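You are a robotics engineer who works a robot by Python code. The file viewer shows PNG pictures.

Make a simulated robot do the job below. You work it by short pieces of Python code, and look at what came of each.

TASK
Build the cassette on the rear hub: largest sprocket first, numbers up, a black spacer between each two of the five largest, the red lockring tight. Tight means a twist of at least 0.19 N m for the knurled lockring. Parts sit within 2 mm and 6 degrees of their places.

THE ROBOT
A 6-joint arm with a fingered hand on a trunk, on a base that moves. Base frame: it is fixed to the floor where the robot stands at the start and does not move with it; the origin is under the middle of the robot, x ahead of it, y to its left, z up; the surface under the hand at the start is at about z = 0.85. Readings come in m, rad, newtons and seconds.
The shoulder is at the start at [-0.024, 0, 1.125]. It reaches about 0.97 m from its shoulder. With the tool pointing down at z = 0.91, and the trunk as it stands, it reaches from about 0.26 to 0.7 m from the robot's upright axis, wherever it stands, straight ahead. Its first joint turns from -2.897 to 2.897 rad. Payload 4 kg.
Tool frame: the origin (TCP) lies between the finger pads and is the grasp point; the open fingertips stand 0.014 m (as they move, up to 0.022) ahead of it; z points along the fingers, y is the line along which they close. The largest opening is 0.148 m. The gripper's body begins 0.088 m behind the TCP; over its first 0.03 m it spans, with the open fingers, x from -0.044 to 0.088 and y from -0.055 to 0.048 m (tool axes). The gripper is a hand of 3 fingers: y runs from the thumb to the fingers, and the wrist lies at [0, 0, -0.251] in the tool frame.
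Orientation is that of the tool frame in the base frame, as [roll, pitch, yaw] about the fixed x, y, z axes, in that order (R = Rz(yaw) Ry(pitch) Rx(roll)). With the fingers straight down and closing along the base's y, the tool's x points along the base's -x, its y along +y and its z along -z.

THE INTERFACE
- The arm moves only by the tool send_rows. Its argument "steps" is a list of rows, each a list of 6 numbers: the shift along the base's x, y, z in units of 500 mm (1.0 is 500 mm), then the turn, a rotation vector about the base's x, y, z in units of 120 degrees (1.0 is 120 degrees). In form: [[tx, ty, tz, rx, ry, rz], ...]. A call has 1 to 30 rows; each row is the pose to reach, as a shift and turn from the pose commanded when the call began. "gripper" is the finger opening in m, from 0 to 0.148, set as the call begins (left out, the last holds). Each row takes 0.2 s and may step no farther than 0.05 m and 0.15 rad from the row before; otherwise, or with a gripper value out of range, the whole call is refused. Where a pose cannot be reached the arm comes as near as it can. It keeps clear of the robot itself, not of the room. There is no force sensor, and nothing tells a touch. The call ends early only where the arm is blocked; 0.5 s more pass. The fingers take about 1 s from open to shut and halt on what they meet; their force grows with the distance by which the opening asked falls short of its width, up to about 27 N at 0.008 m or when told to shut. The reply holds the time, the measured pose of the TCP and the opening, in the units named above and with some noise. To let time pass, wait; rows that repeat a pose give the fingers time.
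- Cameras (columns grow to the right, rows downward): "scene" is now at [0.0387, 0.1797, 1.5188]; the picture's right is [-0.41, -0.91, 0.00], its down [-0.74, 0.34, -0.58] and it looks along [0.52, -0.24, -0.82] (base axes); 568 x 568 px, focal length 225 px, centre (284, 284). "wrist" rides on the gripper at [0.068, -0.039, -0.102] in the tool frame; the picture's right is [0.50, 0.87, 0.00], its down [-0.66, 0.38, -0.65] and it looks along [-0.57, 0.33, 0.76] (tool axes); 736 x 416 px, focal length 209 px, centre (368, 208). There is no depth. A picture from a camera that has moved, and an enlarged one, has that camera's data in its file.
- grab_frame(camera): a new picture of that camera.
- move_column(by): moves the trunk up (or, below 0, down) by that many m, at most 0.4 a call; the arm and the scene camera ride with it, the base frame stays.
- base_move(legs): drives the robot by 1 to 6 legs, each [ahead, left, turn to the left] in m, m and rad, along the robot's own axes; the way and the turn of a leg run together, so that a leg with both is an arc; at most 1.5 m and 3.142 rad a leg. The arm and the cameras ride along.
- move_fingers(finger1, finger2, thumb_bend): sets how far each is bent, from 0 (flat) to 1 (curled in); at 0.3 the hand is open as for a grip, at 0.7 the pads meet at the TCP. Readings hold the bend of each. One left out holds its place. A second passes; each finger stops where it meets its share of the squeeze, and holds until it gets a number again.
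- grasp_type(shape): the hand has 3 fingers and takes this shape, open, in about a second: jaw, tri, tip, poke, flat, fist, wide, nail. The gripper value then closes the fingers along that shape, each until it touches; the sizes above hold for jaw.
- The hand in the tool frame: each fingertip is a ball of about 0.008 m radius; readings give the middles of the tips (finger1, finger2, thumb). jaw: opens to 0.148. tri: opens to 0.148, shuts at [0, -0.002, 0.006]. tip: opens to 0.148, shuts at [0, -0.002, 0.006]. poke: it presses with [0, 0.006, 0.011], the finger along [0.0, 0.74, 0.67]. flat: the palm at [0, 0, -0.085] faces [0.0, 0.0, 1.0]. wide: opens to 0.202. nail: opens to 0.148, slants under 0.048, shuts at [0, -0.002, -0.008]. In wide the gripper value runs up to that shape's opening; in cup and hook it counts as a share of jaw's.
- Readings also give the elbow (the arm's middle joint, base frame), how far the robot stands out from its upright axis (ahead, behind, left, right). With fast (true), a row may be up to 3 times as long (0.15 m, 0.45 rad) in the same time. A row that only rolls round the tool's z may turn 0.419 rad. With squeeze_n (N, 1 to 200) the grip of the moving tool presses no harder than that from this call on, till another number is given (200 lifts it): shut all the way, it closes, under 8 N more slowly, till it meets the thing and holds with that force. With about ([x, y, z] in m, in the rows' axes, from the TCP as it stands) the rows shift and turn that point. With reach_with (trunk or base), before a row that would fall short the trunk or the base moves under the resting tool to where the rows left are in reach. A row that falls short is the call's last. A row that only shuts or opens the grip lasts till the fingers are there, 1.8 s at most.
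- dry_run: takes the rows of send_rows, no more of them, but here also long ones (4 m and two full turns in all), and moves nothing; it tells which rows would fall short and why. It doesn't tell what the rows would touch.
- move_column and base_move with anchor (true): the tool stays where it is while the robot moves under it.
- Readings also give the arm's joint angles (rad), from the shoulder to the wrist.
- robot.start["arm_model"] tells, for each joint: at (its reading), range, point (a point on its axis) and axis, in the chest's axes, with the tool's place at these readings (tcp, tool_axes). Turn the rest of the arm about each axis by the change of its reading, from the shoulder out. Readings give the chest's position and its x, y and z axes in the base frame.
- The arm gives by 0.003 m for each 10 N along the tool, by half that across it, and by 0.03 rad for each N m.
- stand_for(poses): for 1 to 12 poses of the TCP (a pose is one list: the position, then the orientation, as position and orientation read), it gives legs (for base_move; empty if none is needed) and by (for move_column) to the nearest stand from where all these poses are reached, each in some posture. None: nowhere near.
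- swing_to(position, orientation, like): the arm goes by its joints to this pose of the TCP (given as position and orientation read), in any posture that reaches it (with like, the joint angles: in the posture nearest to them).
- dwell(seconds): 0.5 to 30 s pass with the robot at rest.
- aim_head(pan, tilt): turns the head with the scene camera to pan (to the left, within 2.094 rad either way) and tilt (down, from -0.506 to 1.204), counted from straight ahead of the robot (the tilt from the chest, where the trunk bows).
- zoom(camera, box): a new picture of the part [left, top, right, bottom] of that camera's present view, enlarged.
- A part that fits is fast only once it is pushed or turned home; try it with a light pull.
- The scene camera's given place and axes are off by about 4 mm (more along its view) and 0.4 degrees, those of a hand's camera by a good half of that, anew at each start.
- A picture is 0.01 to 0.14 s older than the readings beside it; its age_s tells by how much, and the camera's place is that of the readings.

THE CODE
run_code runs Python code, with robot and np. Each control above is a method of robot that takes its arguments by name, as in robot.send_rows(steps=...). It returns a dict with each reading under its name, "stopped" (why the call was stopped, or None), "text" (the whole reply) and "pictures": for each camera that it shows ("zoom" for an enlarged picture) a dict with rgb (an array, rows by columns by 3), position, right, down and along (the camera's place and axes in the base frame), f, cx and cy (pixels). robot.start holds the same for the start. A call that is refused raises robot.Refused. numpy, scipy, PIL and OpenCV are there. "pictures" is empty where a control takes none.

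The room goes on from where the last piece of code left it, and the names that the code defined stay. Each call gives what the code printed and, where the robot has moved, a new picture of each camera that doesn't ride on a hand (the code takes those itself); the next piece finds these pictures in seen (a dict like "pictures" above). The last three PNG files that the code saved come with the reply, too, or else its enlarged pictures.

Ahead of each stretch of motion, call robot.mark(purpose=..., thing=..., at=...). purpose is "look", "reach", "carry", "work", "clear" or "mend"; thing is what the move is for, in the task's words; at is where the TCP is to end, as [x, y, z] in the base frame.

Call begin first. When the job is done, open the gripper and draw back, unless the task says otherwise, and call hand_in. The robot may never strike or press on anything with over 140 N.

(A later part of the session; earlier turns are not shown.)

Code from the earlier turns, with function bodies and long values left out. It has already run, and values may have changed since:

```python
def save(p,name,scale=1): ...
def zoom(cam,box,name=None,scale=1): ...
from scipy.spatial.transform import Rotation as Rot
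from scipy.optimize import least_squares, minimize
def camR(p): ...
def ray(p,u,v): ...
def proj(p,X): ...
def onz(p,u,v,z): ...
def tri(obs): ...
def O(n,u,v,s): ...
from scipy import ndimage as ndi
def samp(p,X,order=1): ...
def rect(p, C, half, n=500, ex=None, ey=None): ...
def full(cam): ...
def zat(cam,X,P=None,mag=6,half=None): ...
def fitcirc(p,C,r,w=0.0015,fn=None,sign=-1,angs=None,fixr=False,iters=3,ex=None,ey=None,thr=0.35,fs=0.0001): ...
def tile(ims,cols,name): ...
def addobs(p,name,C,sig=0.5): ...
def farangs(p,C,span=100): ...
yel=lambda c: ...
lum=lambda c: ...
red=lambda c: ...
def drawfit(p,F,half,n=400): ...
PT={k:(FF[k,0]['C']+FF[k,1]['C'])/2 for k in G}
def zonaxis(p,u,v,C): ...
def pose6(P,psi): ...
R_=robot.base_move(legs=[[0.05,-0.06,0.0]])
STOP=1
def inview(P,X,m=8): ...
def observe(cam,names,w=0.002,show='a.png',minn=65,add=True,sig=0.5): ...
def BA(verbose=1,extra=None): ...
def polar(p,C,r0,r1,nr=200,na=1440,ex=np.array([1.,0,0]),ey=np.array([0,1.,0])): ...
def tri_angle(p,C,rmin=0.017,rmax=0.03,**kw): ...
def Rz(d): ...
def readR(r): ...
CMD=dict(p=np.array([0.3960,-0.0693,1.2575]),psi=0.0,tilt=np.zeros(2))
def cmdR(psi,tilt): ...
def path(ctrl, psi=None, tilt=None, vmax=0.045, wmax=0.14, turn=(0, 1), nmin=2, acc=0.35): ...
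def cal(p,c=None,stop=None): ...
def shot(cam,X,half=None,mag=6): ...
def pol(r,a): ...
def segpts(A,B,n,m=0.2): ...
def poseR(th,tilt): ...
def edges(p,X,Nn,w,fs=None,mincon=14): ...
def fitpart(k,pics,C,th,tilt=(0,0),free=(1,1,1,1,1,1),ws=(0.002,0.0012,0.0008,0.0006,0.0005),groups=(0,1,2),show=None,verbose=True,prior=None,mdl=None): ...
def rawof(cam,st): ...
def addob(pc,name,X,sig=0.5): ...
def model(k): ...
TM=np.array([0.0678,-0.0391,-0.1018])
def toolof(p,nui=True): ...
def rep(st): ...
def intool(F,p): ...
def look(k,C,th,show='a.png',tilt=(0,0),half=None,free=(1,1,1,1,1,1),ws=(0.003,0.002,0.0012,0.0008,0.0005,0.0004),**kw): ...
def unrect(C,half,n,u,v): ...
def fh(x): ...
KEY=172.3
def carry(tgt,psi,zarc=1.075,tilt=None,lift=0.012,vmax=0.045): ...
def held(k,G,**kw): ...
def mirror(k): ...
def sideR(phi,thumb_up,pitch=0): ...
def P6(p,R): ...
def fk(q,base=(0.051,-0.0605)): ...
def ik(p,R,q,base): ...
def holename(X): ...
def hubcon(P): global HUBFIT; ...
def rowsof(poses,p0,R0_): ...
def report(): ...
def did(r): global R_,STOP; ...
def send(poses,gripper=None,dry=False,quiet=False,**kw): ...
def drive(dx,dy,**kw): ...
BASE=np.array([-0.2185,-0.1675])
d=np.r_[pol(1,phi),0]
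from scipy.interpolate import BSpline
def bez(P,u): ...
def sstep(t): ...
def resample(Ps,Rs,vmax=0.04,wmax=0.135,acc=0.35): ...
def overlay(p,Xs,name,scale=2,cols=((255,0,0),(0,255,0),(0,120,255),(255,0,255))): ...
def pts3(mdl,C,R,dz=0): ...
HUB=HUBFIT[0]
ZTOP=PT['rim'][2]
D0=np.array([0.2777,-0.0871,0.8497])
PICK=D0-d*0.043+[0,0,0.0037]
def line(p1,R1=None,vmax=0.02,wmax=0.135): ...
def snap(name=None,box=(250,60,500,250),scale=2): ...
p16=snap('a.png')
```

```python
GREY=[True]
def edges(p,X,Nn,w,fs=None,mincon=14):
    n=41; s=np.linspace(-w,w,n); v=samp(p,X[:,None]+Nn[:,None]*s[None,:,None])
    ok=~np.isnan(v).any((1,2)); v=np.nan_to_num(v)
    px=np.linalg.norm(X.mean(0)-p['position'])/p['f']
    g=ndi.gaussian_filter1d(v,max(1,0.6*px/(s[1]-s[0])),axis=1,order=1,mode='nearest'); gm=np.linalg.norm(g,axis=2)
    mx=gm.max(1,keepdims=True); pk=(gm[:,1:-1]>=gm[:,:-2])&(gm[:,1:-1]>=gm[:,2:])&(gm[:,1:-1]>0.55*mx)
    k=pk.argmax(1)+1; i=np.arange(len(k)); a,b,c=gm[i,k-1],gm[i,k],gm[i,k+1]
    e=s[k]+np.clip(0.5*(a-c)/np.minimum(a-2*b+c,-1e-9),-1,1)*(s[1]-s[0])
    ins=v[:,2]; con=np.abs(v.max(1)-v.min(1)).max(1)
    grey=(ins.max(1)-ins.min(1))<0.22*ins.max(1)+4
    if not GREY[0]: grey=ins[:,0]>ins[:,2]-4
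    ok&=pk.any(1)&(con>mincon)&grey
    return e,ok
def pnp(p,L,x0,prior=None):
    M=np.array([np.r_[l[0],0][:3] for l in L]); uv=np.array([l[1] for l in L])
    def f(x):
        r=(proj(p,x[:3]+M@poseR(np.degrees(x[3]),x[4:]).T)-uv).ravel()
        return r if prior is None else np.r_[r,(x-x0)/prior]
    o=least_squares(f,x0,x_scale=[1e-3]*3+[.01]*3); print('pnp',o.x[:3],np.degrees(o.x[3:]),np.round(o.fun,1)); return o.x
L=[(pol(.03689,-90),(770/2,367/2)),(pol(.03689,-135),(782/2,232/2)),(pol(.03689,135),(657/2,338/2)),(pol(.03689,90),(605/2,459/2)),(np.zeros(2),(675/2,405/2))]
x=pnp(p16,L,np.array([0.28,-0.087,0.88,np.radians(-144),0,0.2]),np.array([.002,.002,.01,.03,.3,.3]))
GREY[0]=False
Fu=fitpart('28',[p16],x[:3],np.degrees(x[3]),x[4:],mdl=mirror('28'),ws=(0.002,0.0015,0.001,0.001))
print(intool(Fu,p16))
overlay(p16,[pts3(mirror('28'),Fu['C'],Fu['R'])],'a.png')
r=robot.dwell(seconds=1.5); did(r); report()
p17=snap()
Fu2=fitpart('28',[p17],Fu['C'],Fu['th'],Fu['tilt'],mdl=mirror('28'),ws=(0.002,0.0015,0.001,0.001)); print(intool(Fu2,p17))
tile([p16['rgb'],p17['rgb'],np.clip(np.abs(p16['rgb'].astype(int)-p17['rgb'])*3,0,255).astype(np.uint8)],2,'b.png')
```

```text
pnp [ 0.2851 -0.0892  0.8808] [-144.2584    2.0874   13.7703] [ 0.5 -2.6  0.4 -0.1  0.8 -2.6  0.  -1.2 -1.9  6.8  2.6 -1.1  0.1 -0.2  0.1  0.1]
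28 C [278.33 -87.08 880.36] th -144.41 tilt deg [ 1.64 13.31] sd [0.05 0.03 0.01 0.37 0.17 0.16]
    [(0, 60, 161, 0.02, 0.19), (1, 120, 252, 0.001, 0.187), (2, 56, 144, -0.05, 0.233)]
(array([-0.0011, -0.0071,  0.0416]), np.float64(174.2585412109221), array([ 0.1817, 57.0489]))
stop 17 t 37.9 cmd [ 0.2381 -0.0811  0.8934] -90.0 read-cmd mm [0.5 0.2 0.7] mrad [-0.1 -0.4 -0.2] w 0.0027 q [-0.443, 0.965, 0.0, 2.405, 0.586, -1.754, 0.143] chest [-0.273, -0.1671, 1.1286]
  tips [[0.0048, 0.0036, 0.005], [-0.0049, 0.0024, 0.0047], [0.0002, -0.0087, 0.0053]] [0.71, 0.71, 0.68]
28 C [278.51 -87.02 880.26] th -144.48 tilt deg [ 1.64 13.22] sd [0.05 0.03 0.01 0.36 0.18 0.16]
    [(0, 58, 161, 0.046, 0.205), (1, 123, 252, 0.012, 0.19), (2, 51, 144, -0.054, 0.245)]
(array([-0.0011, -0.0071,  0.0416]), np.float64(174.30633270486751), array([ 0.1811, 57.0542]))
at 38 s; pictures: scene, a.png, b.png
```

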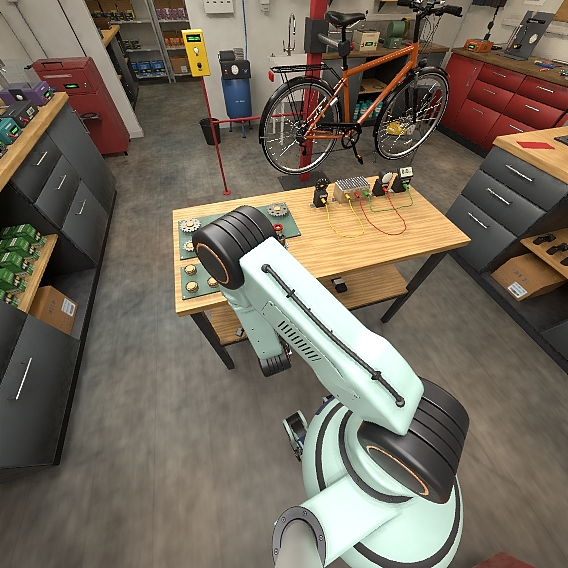

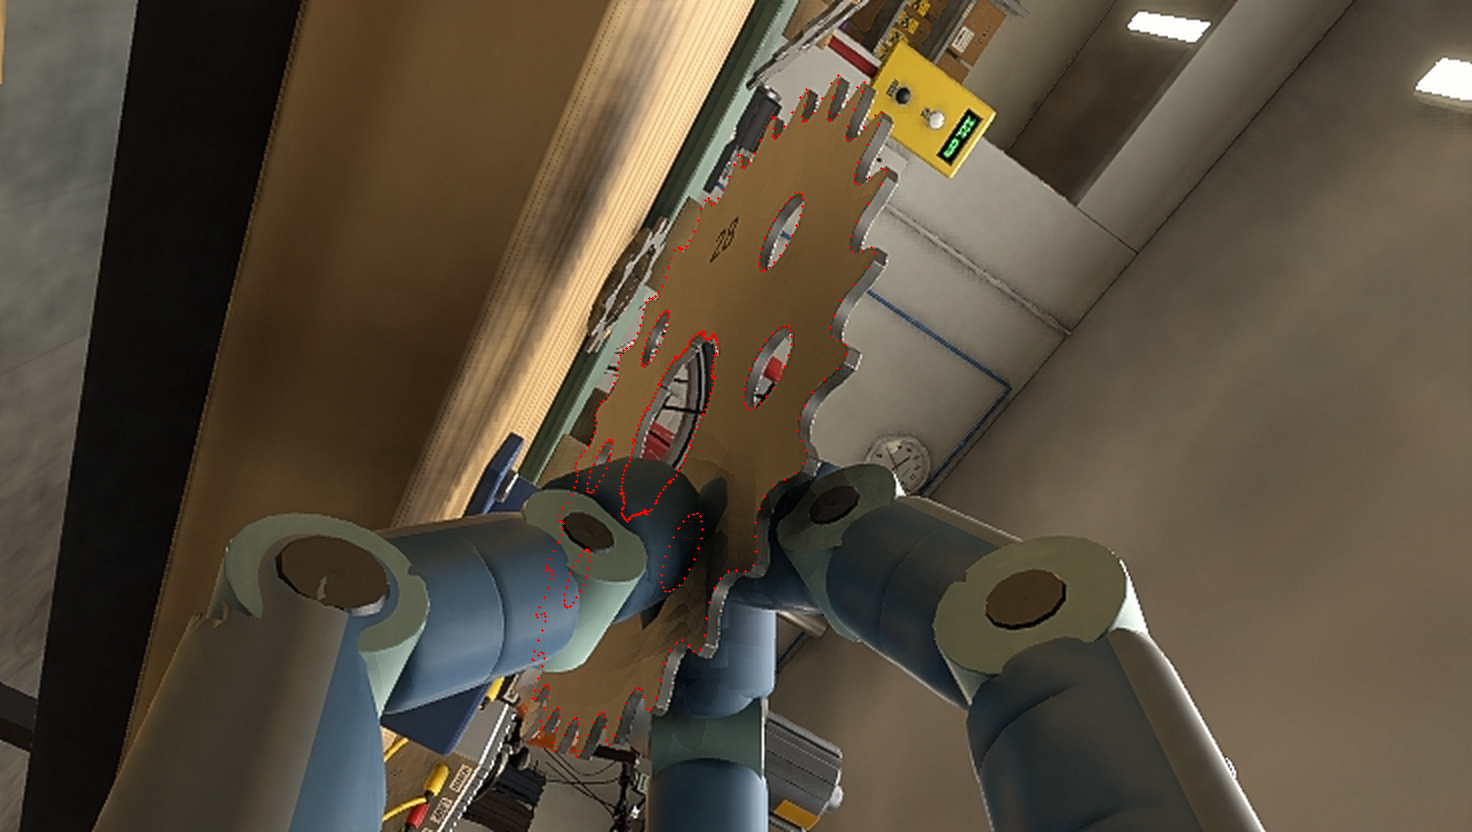

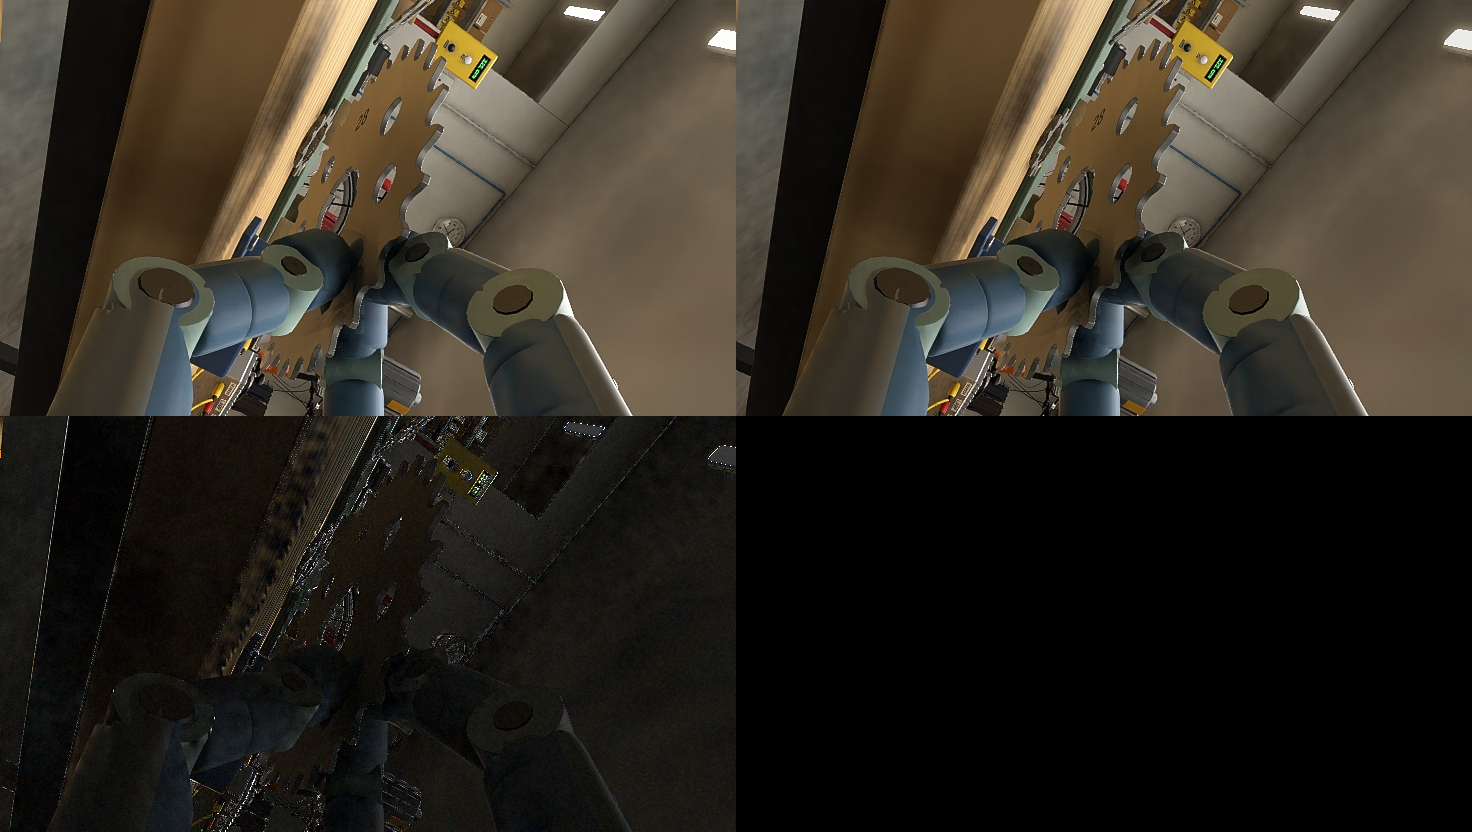

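```python
def handR(phi,pitch,roll): return sideR(phi,False,pitch)@Rot.from_rotvec([0,0,np.radians(roll)]).as_matrix()
U=np.linspace(0,1,201); phi2=35.9
c_t=np.array([-0.0011,-0.003,0.0416])
Rend=handR(phi2,5,-180); Pend=np.r_[HUB,1.032]-Rend@c_t
ctrl=np.array([CMD['p'],CMD['p']+[0.01,0,0.045],[0.275,-0.08,0.985],[0.31,-0.085,1.02],[0.305,-0.11,1.045],Pend+[0,0.05,0.02],Pend])
Ps=BSpline(np.r_[np.zeros(3),np.linspace(0,1,5),np.ones(3)],ctrl,3)(U)
lin=lambda t:0.6*np.clip(t,0,1)+0.4*sstep(t)
Rs=np.array([handR(-8+(phi2+8)*sstep((u-0.5)/0.5),-8-24*sstep((u-0.03)/0.37)+37*sstep((u-0.45)/0.5),-180*lin((u-0.12)/0.7)) for u in U])
q=np.array(R_['joint angles']); ring=np.array([[0.059*np.cos(a),0,0.059*np.sin(a)] for a in np.linspace(0,6.28,40)])+c_t
for i in range(0,201,10):
    q,e=ik(Ps[i],Rs[i],q,BASE); X=Ps[i]+ring@Rs[i].T; dh=np.hypot(np.maximum(np.linalg.norm(X[:,:2]-HUB,axis=1)-0.02,0),np.maximum(X[:,2]-1.002,0)).min()
    print(np.round(Ps[i],3),np.round(q,2),'rim z',round(X[:,2].min(),3),'hub gap',round(dh,3),'cam',np.round(Ps[i]+Rs[i]@TM,3))
pl=resample(Ps,Rs,vmax=0.03,wmax=0.14); print(len(pl)); send(pl,dry=True)
```

```text
[ 0.238 -0.081  0.893] [-0.43  0.97  0.    2.41  0.58 -1.76  0.15] rim z 0.876 hub gap 0.067 cam [0.142 0.001 0.869]
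[ 0.244 -0.081  0.918] [-0.43  0.88  0.    2.44  0.57 -1.71  0.11] rim z 0.901 hub gap 0.065 cam [0.149 0.001 0.894]
[ 0.251 -0.081  0.938] [-0.42  0.78  0.    2.46  0.56 -1.61  0.07] rim z 0.917 hub gap 0.063 cam [0.155 0.001 0.918]
[ 0.259 -0.081  0.954] [-0.41  0.67  0.    2.48  0.55 -1.46 -0.07] rim z 0.927 hub gap 0.06 cam [ 0.159 -0.002  0.935]
[ 0.267 -0.081  0.968] [-0.4   0.56  0.    2.47  0.55 -1.28 -0.3 ] rim z 0.929 hub gap 0.059 cam [ 0.161 -0.01   0.948]
[ 0.274 -0.081  0.979] [-0.38  0.46  0.    2.45  0.56 -1.09 -0.57] rim z 0.927 hub gap 0.059 cam [ 0.162 -0.022  0.96 ]
[ 0.281 -0.082  0.989] [-0.36  0.38  0.    2.42  0.59 -0.92 -0.87] rim z 0.925 hub gap 0.063 cam [ 0.162 -0.037  0.971]
[ 0.288 -0.082  0.998] [-0.35  0.33  0.    2.38  0.63 -0.8  -1.19] rim z 0.925 hub gap 0.073 cam [ 0.164 -0.056  0.983]
[ 0.295 -0.084  1.005] [-0.34  0.31  0.    2.36  0.66 -0.74 -1.49] rim z 0.927 hub gap 0.088 cam [ 0.167 -0.078  0.994]
[ 0.3   -0.086  1.012] [-0.33  0.29  0.    2.34  0.66 -0.71 -1.78] rim z 0.932 hub gap 0.104 cam [ 0.172 -0.1    1.005]
[ 0.303 -0.088  1.018] [-0.32  0.29  0.    2.34  0.65 -0.72 -2.04] rim z 0.94 hub gap 0.096 cam [ 0.179 -0.121  1.019]
[ 0.306 -0.092  1.024] [-0.3   0.29  0.    2.36  0.57 -0.78 -2.25] rim z 0.952 hub gap 0.08 cam [ 0.188 -0.142  1.032]
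[ 0.307 -0.097  1.029] [-0.26  0.31  0.    2.4   0.4  -0.88 -2.42] rim z 0.967 hub gap 0.064 cam [ 0.198 -0.164  1.045]
[ 0.307 -0.104  1.034] [-0.18  0.34  0.    2.44  0.18 -1.01 -2.57] rim z 0.985 hub gap 0.049 cam [ 0.21  -0.184  1.058]
[ 0.307 -0.114  1.038] [-0.07  0.39  0.    2.47 -0.06 -1.18 -2.72] rim z 1.004 hub gap 0.038 cam [ 0.22  -0.204  1.069]
[ 0.306 -0.127  1.041] [ 0.06  0.45  0.    2.46 -0.31 -1.34 -2.88] rim z 1.023 hub gap 0.037 cam [ 0.23  -0.223  1.078]
[ 0.306 -0.145  1.043] [ 0.2   0.53  0.    2.41 -0.56 -1.47 -3.03] rim z 1.039 hub gap 0.042 cam [ 0.237 -0.245  1.083]
[ 0.306 -0.166  1.043] [ 0.32  0.6   0.    2.33 -0.77 -1.56 -3.06] rim z 1.046 hub gap 0.044 cam [ 0.245 -0.272  1.08 ]
[ 0.306 -0.19   1.041] [ 0.41  0.67  0.    2.24 -0.95 -1.62 -3.02] rim z 1.043 hub gap 0.041 cam [ 0.253 -0.302  1.073]
[ 0.307 -0.217  1.035] [ 0.49  0.72  0.    2.15 -1.08 -1.64 -2.97] rim z 1.037 hub gap 0.038 cam [ 0.259 -0.332  1.065]
[ 0.307 -0.246  1.025] [ 0.56  0.77  0.    2.07 -1.16 -1.65 -2.94] rim z 1.027 hub gap 0.046 cam [ 0.262 -0.362  1.055]
33
would fall short: row 29, 30 (row 29: joint 6 at its end (1 is at the shoulder); short by 0.017 m and 0.157 rad; another posture of the arm reaches the last pose; with reach_with the robot looks for a place from which the rows are in reach)
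fingertips at the last pose, as now bent (base frame): [[0.314, -0.191, 1.039], [0.309, -0.183, 1.039], [0.311, -0.187, 1.051]]
at 38 s; pictures: scene
```

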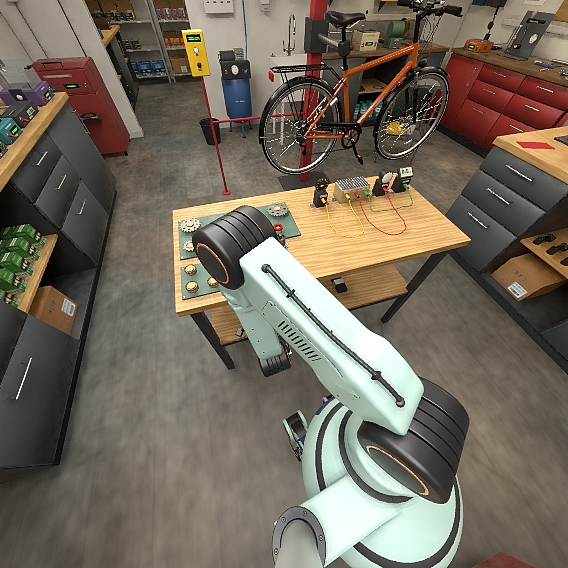

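```python
for z in (1.032,1.015,0.995,0.97):
    print(z,[np.round(ik(np.r_[HUB,z]-handR(f,pt_,-180)@c_t,handR(f,pt_,-180),q,BASE)[0][4:],2) for f,pt_ in ((35.9,5),(35.9,8),(30,5))])
Pend=np.r_[HUB,1.022]-Rend@c_t
ctrl=np.array([CMD['p'],CMD['p']+[0.01,0,0.045],[0.275,-0.08,0.985],[0.31,-0.085,1.02],[0.305,-0.11,1.04],Pend+[0,0.05,0.02],Pend])
Ps=BSpline(np.r_[np.zeros(3),np.linspace(0,1,5),np.ones(3)],ctrl,3)(U)
rl=np.interp(U,[0,0.10,0.2,0.55,0.7,0.85,1],[0,0,-24,-132,-158,-171,-180]); rl=ndi.gaussian_filter1d(rl,4,mode='nearest'); rl=(rl-rl[0])/(rl[-1]-rl[0])*-180
Rs=np.array([handR(-8+(phi2+8)*sstep((u-0.5)/0.5),-8-20*sstep((u-0.03)/0.37)+33*sstep((u-0.45)/0.5),r_) for u,r_ in zip(U,rl)])
q=np.array(R_['joint angles'])
for i in range(0,201,10):
    q,e=ik(Ps[i],Rs[i],q,BASE); X=Ps[i]+ring@Rs[i].T; dh=np.hypot(np.maximum(np.linalg.norm(X[:,:2]-HUB,axis=1)-0.02,0),np.maximum(X[:,2]-1.002,0)).min()
    if i>90: print(np.round(Ps[i],3),np.round(q,2),'rim z',round(X[:,2].min(),3),'hub gap',round(dh,3))
pl=resample(Ps,Rs,vmax=0.03,wmax=0.147,acc=0.45); print(len(pl)); send(pl,dry=True)
```

```text
1.032 [array([-1.16, -1.65, -2.94]), array([-1.14, -1.71, -2.96]), array([-1.03, -1.65, -3.  ])]
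1.015 [array([-1.16, -1.66, -2.97]), array([-1.14, -1.72, -2.98]), array([-1.03, -1.67, -3.03])]
0.995 [array([-1.16, -1.67, -2.99]), array([-1.14, -1.73, -3.01]), array([-1.03, -1.68, -3.06])]
0.97 [array([-1.15, -1.68, -3.02]), array([-1.14, -1.74, -3.04]), array([-1.03, -1.7 , -3.09])]
[ 0.303 -0.088  1.018] [-0.33  0.32  0.    2.36  0.6  -0.84 -2.29] rim z 0.947 hub gap 0.081
[ 0.306 -0.092  1.023] [-0.31  0.33  0.    2.38  0.53 -0.89 -2.5 ] rim z 0.961 hub gap 0.066
[ 0.307 -0.097  1.027] [-0.26  0.34  0.    2.42  0.38 -0.98 -2.59] rim z 0.975 hub gap 0.055
[ 0.307 -0.104  1.031] [-0.18  0.38  0.    2.45  0.17 -1.11 -2.67] rim z 0.989 hub gap 0.046
[ 0.307 -0.114  1.034] [-0.07  0.43  0.    2.47 -0.06 -1.26 -2.76] rim z 1.004 hub gap 0.037
[ 0.306 -0.127  1.036] [ 0.06  0.49  0.    2.46 -0.31 -1.4  -2.81] rim z 1.015 hub gap 0.032
[ 0.306 -0.145  1.036] [ 0.2   0.56  0.    2.4  -0.56 -1.51 -2.87] rim z 1.024 hub gap 0.028
[ 0.306 -0.166  1.035] [ 0.32  0.63  0.    2.32 -0.77 -1.58 -2.92] rim z 1.03 hub gap 0.028
[ 0.306 -0.19   1.032] [ 0.41  0.7   0.    2.23 -0.95 -1.63 -2.94] rim z 1.031 hub gap 0.029
[ 0.307 -0.217  1.025] [ 0.49  0.75  0.    2.14 -1.08 -1.65 -2.94] rim z 1.026 hub gap 0.027
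[ 0.307 -0.246  1.015] [ 0.56  0.79  0.    2.06 -1.16 -1.65 -2.96] rim z 1.017 hub gap 0.042
29
every row is in reach
fingertips at the last pose, as now bent (base frame): [[0.315, -0.246, 1.014], [0.309, -0.237, 1.014], [0.311, -0.242, 1.026]]
at 38 s; pictures: scene
```

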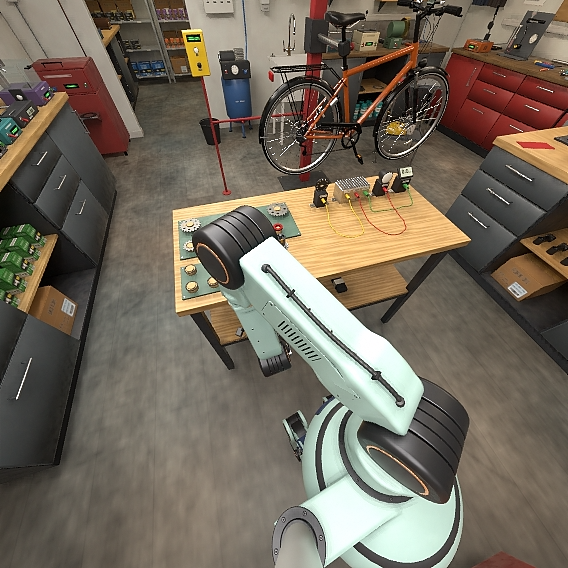

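```python
for b in [(-0.218,-0.06),(-0.1,-0.06),(0.051,-0.06),(-0.218,0.0),(-0.3,-0.167),(-0.1,0.03)]:
    out=[]
    for z in (1.02,0.975):
        for f in (35.9,30):
            Rr=handR(f,5,-180); out.append(np.round(ik(np.r_[HUB,z]-Rr@c_t,Rr,[0.9,.8,0,2,-1.4,-1.6,-2.9],b)[0][[0,3,4,5,6]],2))
    print(b,*out)
```

```text
(-0.218, -0.06) [ 0.74  1.83 -1.32 -1.67 -2.79] [ 0.73  1.94 -1.21 -1.65 -2.86] [ 0.73  1.78 -1.32 -1.68 -2.85] [ 0.72  1.88 -1.21 -1.67 -2.92]
(-0.1, -0.06) [ 0.94  2.1  -1.53 -1.76 -3.  ] [ 0.93  2.19 -1.44 -1.76 -3.06] [ 0.92  2.04 -1.53 -1.76 -3.06] [ 0.92  2.13 -1.44 -1.76 -3.13]
(0.051, -0.06) [ 1.29  2.29 -1.93 -1.77 -3.21] [ 1.32  2.37 -1.86 -1.75 -3.28] [ 1.27  2.23 -1.92 -1.74 -3.28] [ 1.3   2.31 -1.86 -1.73 -3.35]
(-0.218, 0.0) [ 0.83  1.66 -1.38 -1.68 -2.68] [ 0.82  1.78 -1.28 -1.65 -2.76] [ 0.82  1.61 -1.38 -1.69 -2.73] [ 0.81  1.73 -1.28 -1.67 -2.81]
(-0.3, -0.167) [ 0.47  1.82 -1.07 -1.55 -2.81] [ 0.44  1.91 -0.94 -1.54 -2.88] [ 0.47  1.76 -1.07 -1.57 -2.86] [ 0.43  1.86 -0.94 -1.57 -2.93]
(-0.1, 0.03) [ 1.04  1.83 -1.6  -1.79 -2.81] [ 1.05  1.94 -1.51 -1.77 -2.88] [ 1.03  1.78 -1.6  -1.79 -2.87] [ 1.04  1.88 -1.52 -1.77 -2.94]
at 38 s; pictures: none, as the robot has not moved
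```

```python
robot.mark(purpose='mend',thing='largest sprocket (28): turn it number up and carry it to the hub',at=[float(x) for x in Pend])
send(pl)
p18=snap('a.png'); save(shot('scene',[*HUB,1.0],0.09),'b.png',1.8)
```

```text
stop 18 t 44.1 cmd [ 0.3067 -0.2457  1.0154] -90.0 read-cmd mm [-0.4  0.9  0. ] mrad [ 0.9 -1.2 -2.8] w 0.0029 q [0.545, 0.791, 0.0, 2.066, -1.152, -1.655, -2.957] chest [-0.273, -0.1671, 1.1286]
  tips [[0.0048, 0.0036, 0.005], [-0.0049, 0.0024, 0.0047], [0.0005, -0.0082, 0.0047]] [0.71, 0.71, 0.68]
at 44 s; pictures: scene, a.png, b.png
```

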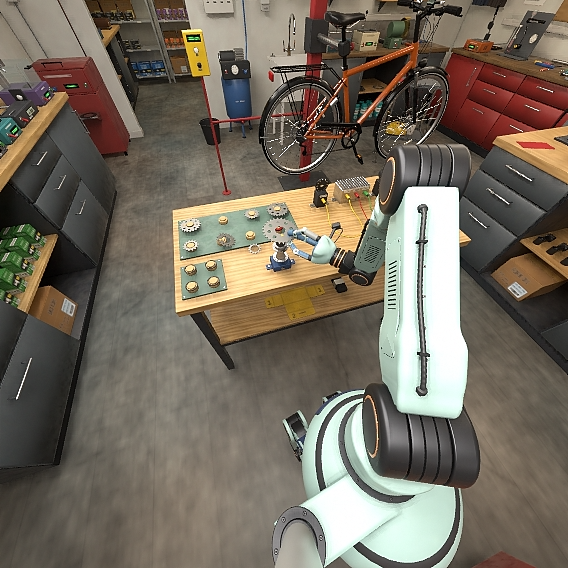

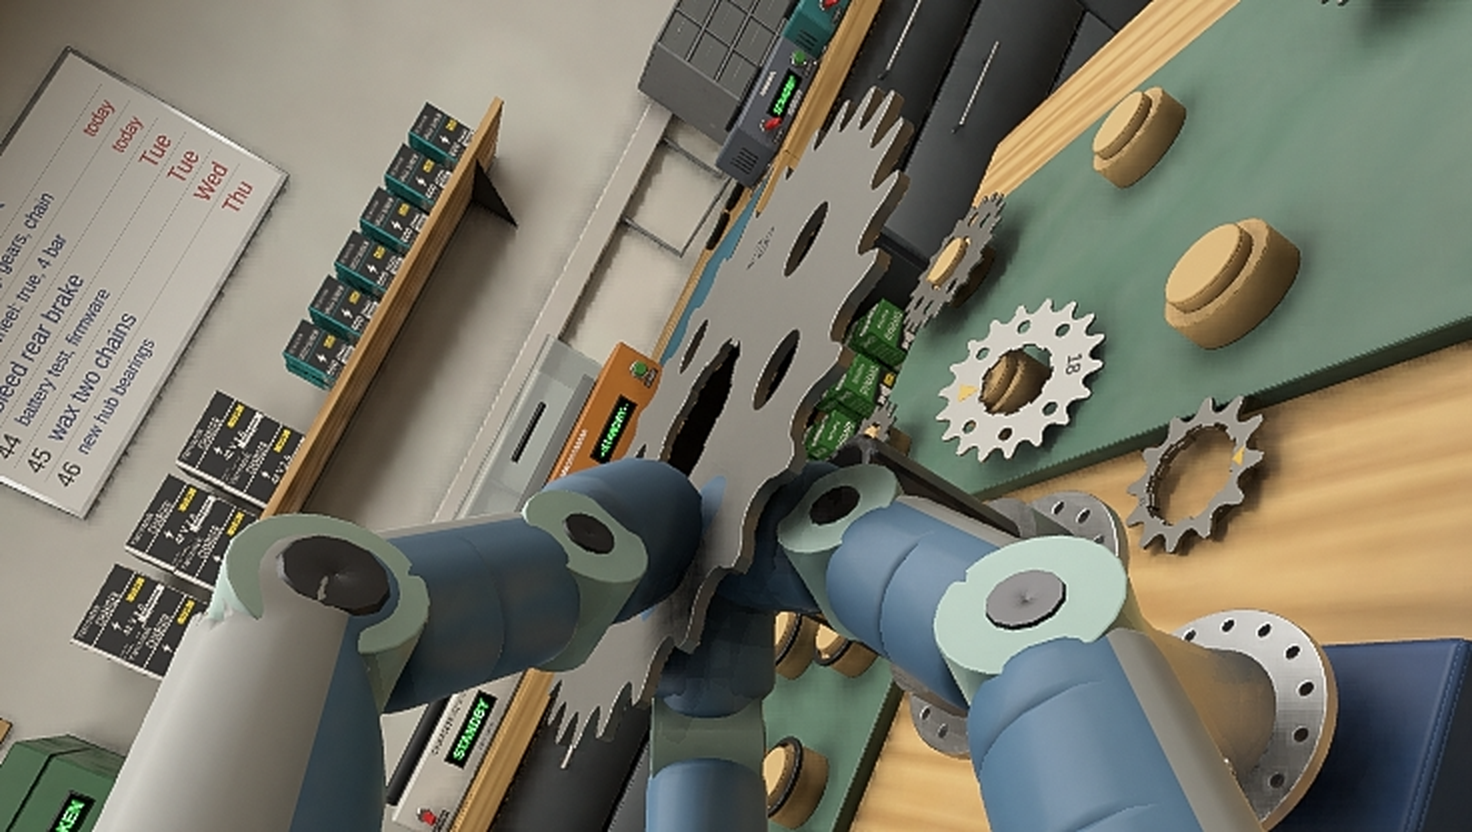

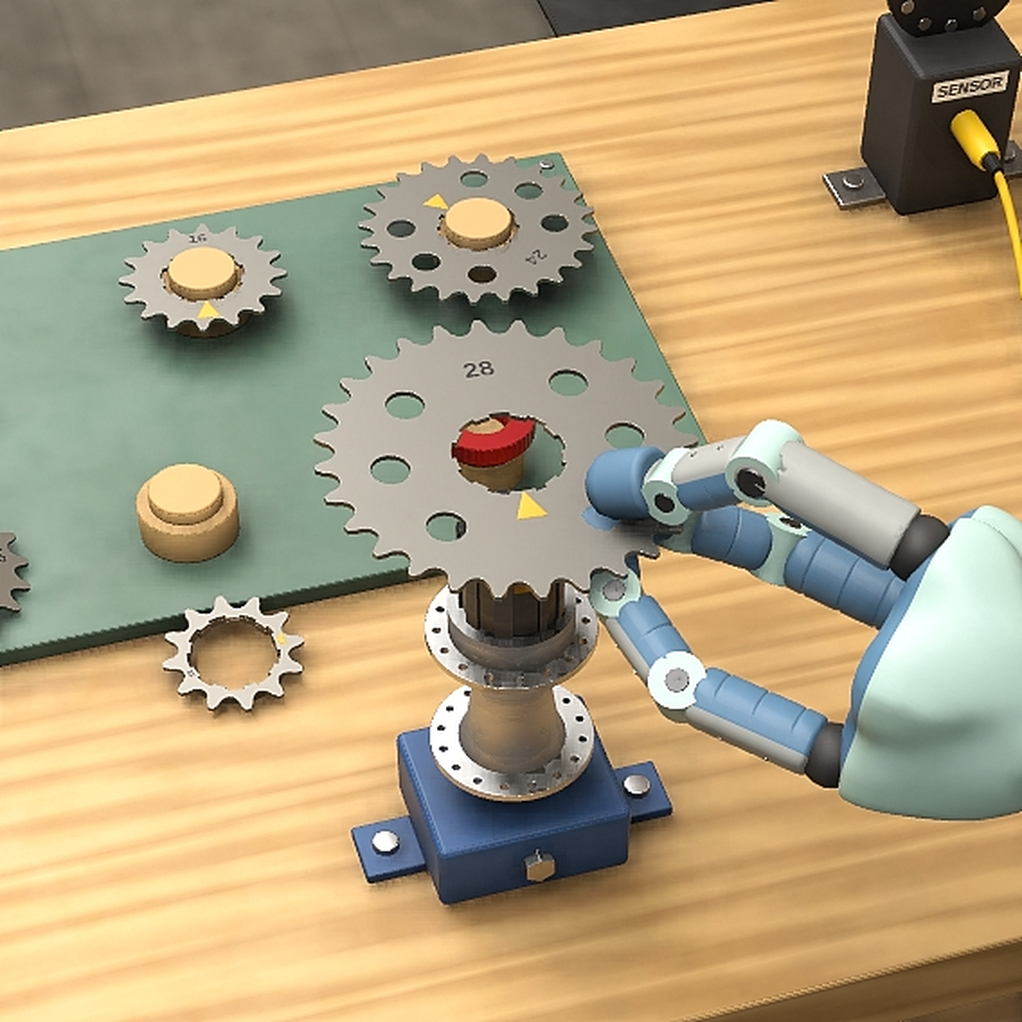

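```python
GREY[0]=True
observe('wrist',['28','12','21','16','spD','spC','hs','m1'],0.004,'b.png',minn=55); observe('scene',['28','24','16','14','12','spA','spB','spC','spD','s1','s2','s3','s4','m2','hs','hs2'],0.001,None)
BA(1,hubcon); hubcon(PT); HUB=HUBFIT[0]; ZTOP=PT['rim'][2]; print(HUB,ZTOP); rep(STOP)
C=np.r_[HUB,1.024]; ps=shot('scene',C,0.07); p18=cal(p18)
L=[(pol(.03689,180+45),(568,382)),(pol(.03689,135),(404,405)),(pol(.03689,90),(388,470)),(pol(.03689,45),(443,527))]
pp=shot('scene',[*HUB,1.0],0.09)
L=[(pol(.03689,135),(568/1.8,382/1.8)),(pol(.03689,225),(404/1.8,405/1.8)),(pol(.03689,270),(388/1.8,470/1.8)),(pol(.03689,315),(443/1.8,527/1.8))]
x=pnp(pp,L,np.r_[C,np.radians(172),0,0],np.array([.01,.01,.001,.1,.05,.05]))
Fa=fitpart('28',[ps],x[:3],np.degrees(x[3]),x[4:],free=(1,1,0,1,1,1))
Fa=fitpart('28',[ps,p18],Fa['C'],Fa['th'],Fa['tilt'],ws=(0.003,0.002,0.0015,0.001,0.001,0.0007))
overlay(p18,[pts3(model('28'),Fa['C'],Fa['R'])],'a.png'); overlay(ps,[pts3(model('28'),Fa['C'],Fa['R'])],'c.png')
P18=[shot('wrist',[0.525,-0.065,0.87],0.05),shot('scene',[0.525,-0.065,0.87],0.05)]; P12=[shot('wrist',[0.455,-0.16,0.855],0.04),shot('scene',[0.455,-0.16,0.855],0.04)]
```

```text
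wrist 28 [-0.95 -0.7 ] 13.97 0.21 64 REJ
wrist 12 [-0.64 -0.7 ] 13.9 0.13 89 
wrist 21 [-0.62 -0.85] 13.89 0.35 43 REJ
wrist 16 [-0.57 -0.43] 13.8 0.16 81 
wrist spD [-0.18 -1.74] 14.26 0.32 34 REJ
wrist spC [-0.09 -0.4 ] 15.77 0.3 40 REJ
wrist hs [-1.67  2.64] 4.69 0.42 36 REJ
wrist m1 [ 1.55 -1.91] 3.97 0.32 36 REJ
scene 28 [-0.14  0.2 ] 13.98 0.19 78 
scene 24 [ 0.06 -0.05] 13.83 0.16 94 
scene 16 [-0.14  0.02] 13.85 0.16 85 
scene 14 [0.16 0.09] 13.9 0.15 88 
scene 12 [-0.2   0.23] 13.94 0.19 79 
scene spA [0.07 0.11] 13.96 0.1 97 
scene spB [0.04 0.11] 14.0 0.14 92 
scene spC [0.1  0.16] 13.97 0.16 90 
scene spD [-0.01  0.14] 13.95 0.14 93 
scene s1 [0.23 0.13] 3.03 0.12 100 
scene s2 [0.03 0.01] 2.94 0.15 94 
scene s3 [0.11 0.06] 2.96 0.12 111 
scene s4 [0.1  0.16] 3.0 0.11 107 
scene m2 [-0.    0.06] 2.98 0.13 102 
scene hs [-0.28  0.08] 4.41 0.15 99 
scene hs2 [-0.25  0.17] 4.6 0.09 80 
scene [-0.87  0.73  0.63  5.62  7.1  -4.46] sd [0.55 0.57 0.63 0.61 0.65 0.58]
wrist [-0.08  1.91 -1.19  1.28  1.2  -0.51] sd [0.24 0.41 0.46 1.11 0.87 0.88]
rms px 0.13474136528339958 cost 20.664019385793935 242
('wrist', 1) [ 0.26  0.04  0.32 -1.01  0.02  1.21]
('wrist', 2) [-0.37  0.23  0.34 -0.71 -0.52  0.74]
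('wrist', 3) [-0.11  0.04 -0.08  0.01  0.36 -0.06]
('wrist', 5) [ 0.45  0.57 -0.78 -0.76 -0.37 -1.67]
('wrist', 6) [-0.37 -0.23  0.48 -1.    0.08 -0.28]
('wrist', 11) [ 0.19  0.02 -0.24  1.02  0.48  0.5 ]
('wrist', 12) [-0.11 -0.   -0.08  0.09 -0.26 -0.05]
('wrist', 18) [-0.07  0.01  0.01  0.21 -0.29  0.49]
[ 0.3394 -0.2206] 0.9928553720611454
18 cam [ 0.3072 -0.2455  1.0136] -read mm [ 0.9 -0.7 -1.8] mrad [ 0.2 -0.9  0.7]
18 adj [ 0.3071 -0.2454  1.0136] -read mm [ 0.8 -0.6 -1.8] mrad [ 0.7 -0.6  0.6]
pnp [ 0.3384 -0.2191  1.024 ] [169.7796   1.0266  -3.0104] [ 0.2 -0.1 -0.2  0.4 -0.1  0.1  0.  -0.3 -0.1  0.2 -0.  -0.4  0.4 -1.1]
28 C [ 337.79 -219.49 1023.97] th 170.55 tilt deg [ 2.26 -3.68] sd [0.01 0.01 0.   0.44 0.53 0.46]
    [(0, 157, 161, 0.146, 0.146), (1, 224, 252, -0.061, 0.166), (2, 115, 144, 0.032, 0.126)]
28 C [ 337.56 -219.38 1024.19] th 170.49 tilt deg [ 2.14 -3.63] sd [0.01 0.01 0.01 0.32 0.22 0.18]
    [(0, 156, 161, 0.148, 0.149), (1, 216, 252, -0.078, 0.156), (2, 110, 144, 0.054, 0.143)]
    [(0, 11, 161, -0.328, 0.45), (1, 16, 252, -0.117, 0.465), (2, 5, 144, -0.392, 0.436)]
at 44 s; pictures: b.png, a.png, c.png
```

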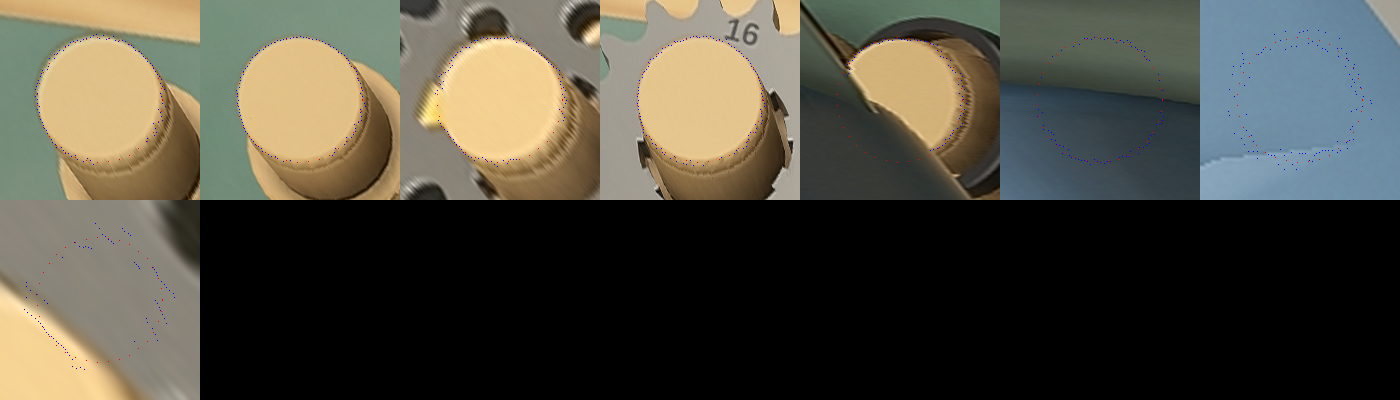

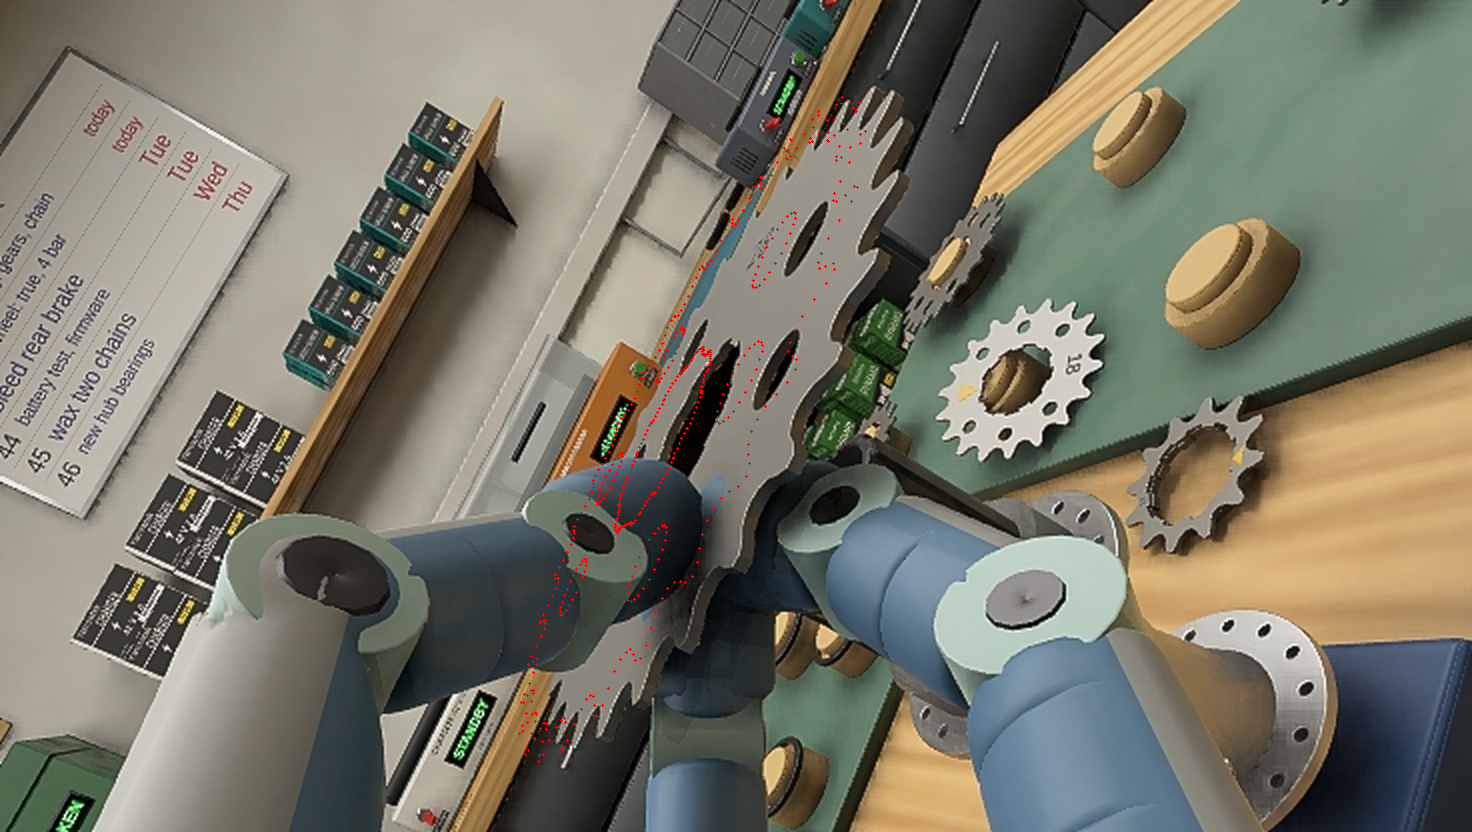

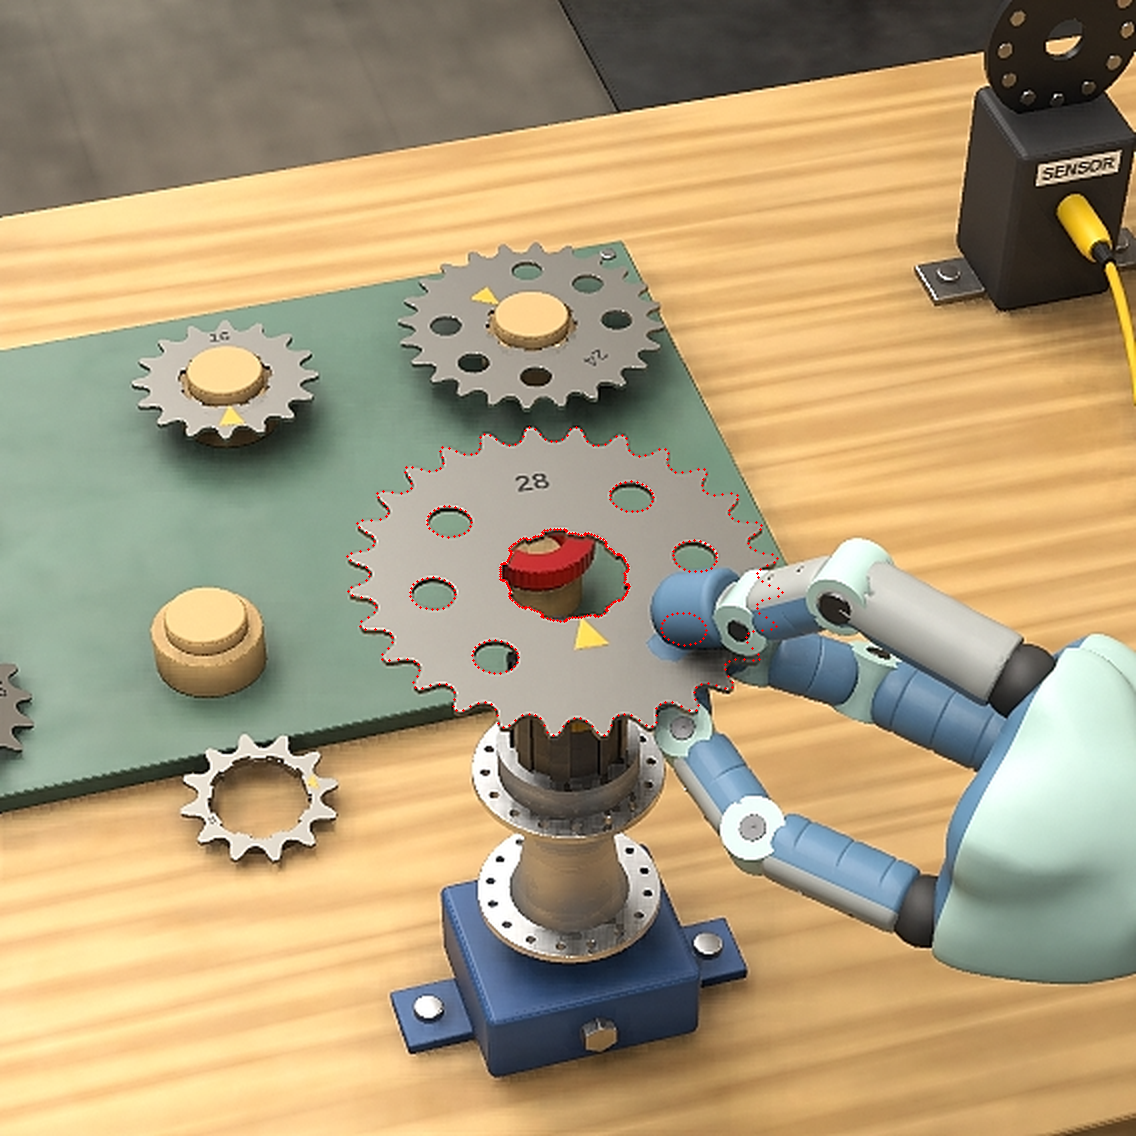

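```python
def alongray(p,C,z): o=np.array(p['position']); return o+(C-o)*(z-o[2])/(C[2]-o[2])
for z in (1.021,1.0205,1.020):
    Fb=fitpart('28',[ps,p18],alongray(ps,Fa['C'],z),Fa['th'],Fa['tilt'],ws=(0.003,0.002,0.0015,0.001,0.001,0.0007))
overlay(p18,[pts3(model('28'),Fb['C'],Fb['R'])],'a.png')
t,R=toolof(p18); print(R.T@(Fb['C']-t)); print(R.T@Fb['R'])
```

```text
28 C [ 341.24 -220.98 1020.67] th 170.5 tilt deg [ 2.18 -3.95] sd [0.01 0.01 0.   0.23 0.11 0.1 ]
    [(0, 156, 161, 0.103, 0.116), (1, 224, 252, 0.07, 0.106), (2, 115, 144, -0.02, 0.083)]
    [(0, 59, 161, 0.156, 0.241), (1, 138, 252, 0.073, 0.181), (2, 44, 144, 0.107, 0.266)]
28 C [ 341.24 -220.98 1020.67] th 170.5 tilt deg [ 2.18 -3.95] sd [0.01 0.01 0.   0.23 0.11 0.1 ]
    [(0, 156, 161, 0.103, 0.116), (1, 224, 252, 0.07, 0.106), (2, 115, 144, -0.02, 0.082)]
    [(0, 59, 161, 0.159, 0.239), (1, 137, 252, 0.074, 0.179), (2, 45, 144, 0.107, 0.266)]
28 C [ 341.23 -220.98 1020.67] th 170.51 tilt deg [ 2.18 -3.95] sd [0.01 0.01 0.   0.23 0.11 0.1 ]
    [(0, 156, 161, 0.102, 0.116), (1, 224, 252, 0.071, 0.106), (2, 115, 144, -0.019, 0.082)]
    [(0, 59, 161, 0.157, 0.236), (1, 137, 252, 0.072, 0.177), (2, 46, 144, 0.107, 0.264)]
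[ 0.0001 -0.0032  0.0424]
[[-0.7101  0.704  -0.0096]
 [-0.0013 -0.0149 -0.9999]
 [-0.7041 -0.71    0.0115]]
at 44 s; pictures: a.png
```

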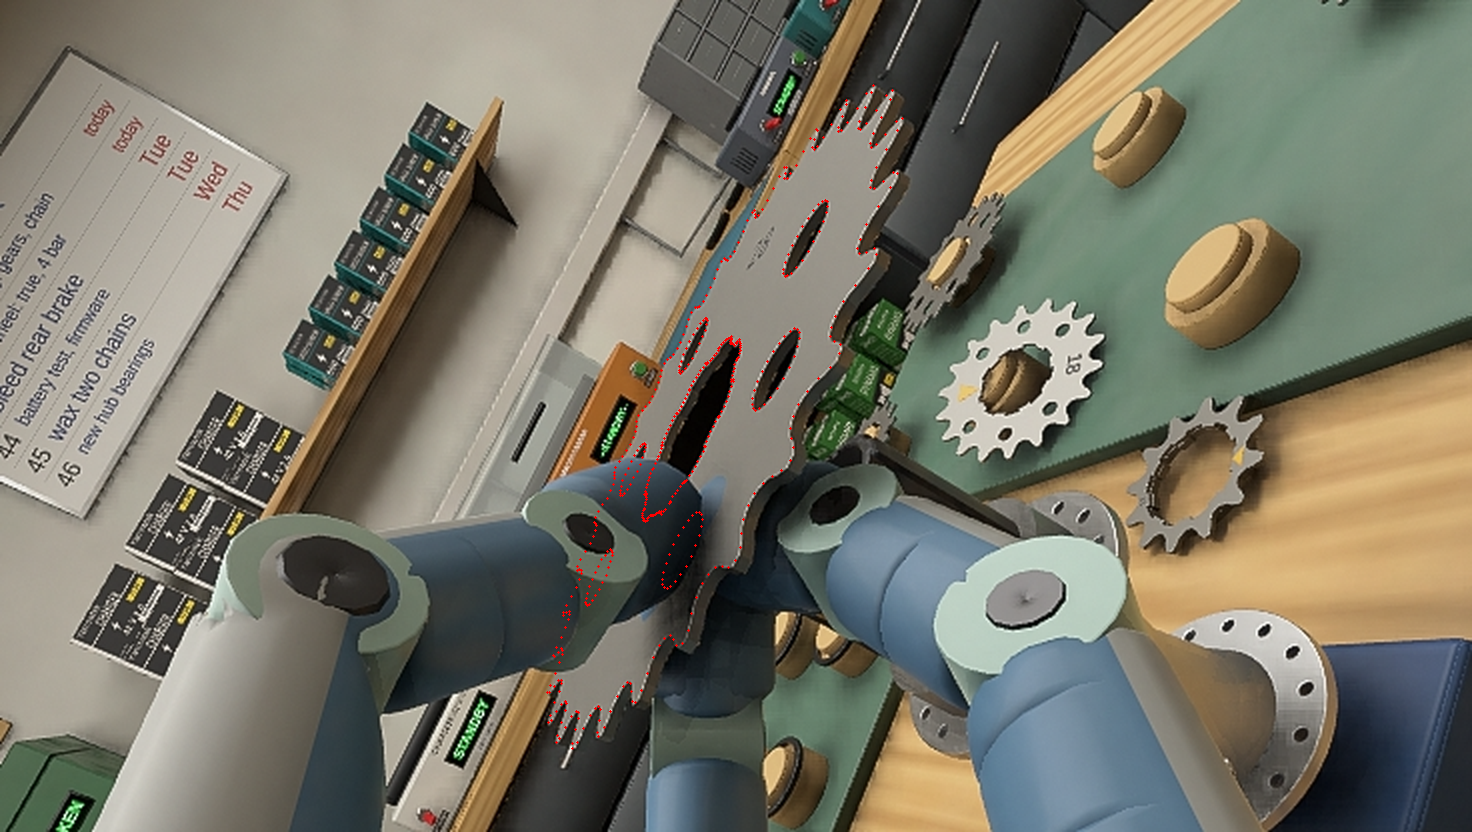

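```python
def corrected(F,Ct,th=None):
    # commanded pose that brings the held part from F to centre Ct, level, key in line
    th=KEY if th is None else th
    dR=Rz(th)@F['R'].T; return np.array(Ct)+dR@(CMD['p']-F['C']), dR@CMD['R']
q=np.array(R_['joint angles']); print(q, STOP, CMD['p'])
L=[]
for z in (1.005,0.998,0.99,0.98,0.972):
    p,R=corrected(Fb,np.r_[HUB,z]); L.append((p,R)); print(z,np.round(p,4),np.round(R[:,2],3),np.round(ik(p,R,q,BASE)[0],3))
print(np.round(ik(CMD['p'],CMD['R'],q,BASE)[0],3))
send(L,dry=True)
```

```text
[ 0.545  0.791  0.     2.066 -1.152 -1.655 -2.957] 18 [ 0.3067 -0.2457  1.0154]
1.005 [ 0.3055 -0.2465  1.003 ] [0.792 0.611 0.009] [ 0.569  0.778  0.     2.051 -1.213 -1.577 -2.92 ]
0.998 [ 0.3055 -0.2465  0.996 ] [0.792 0.611 0.009] [ 0.567  0.797  0.     2.044 -1.212 -1.581 -2.93 ]
0.99 [ 0.3055 -0.2465  0.988 ] [0.792 0.611 0.009] [ 0.566  0.818  0.     2.035 -1.211 -1.585 -2.942]
0.98 [ 0.3055 -0.2465  0.978 ] [0.792 0.611 0.009] [ 0.564  0.844  0.     2.024 -1.21  -1.59  -2.956]
0.972 [ 0.3055 -0.2465  0.97  ] [0.792 0.611 0.009] [ 0.563  0.865  0.     2.014 -1.209 -1.593 -2.967]
[ 0.556  0.792  0.     2.065 -1.156 -1.654 -2.955]
every row is in reach
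fingertips at the last pose, as now bent (base frame): [[0.313, -0.246, 0.968], [0.307, -0.238, 0.968], [0.31, -0.243, 0.979]]
at 44 s; pictures: scene
```

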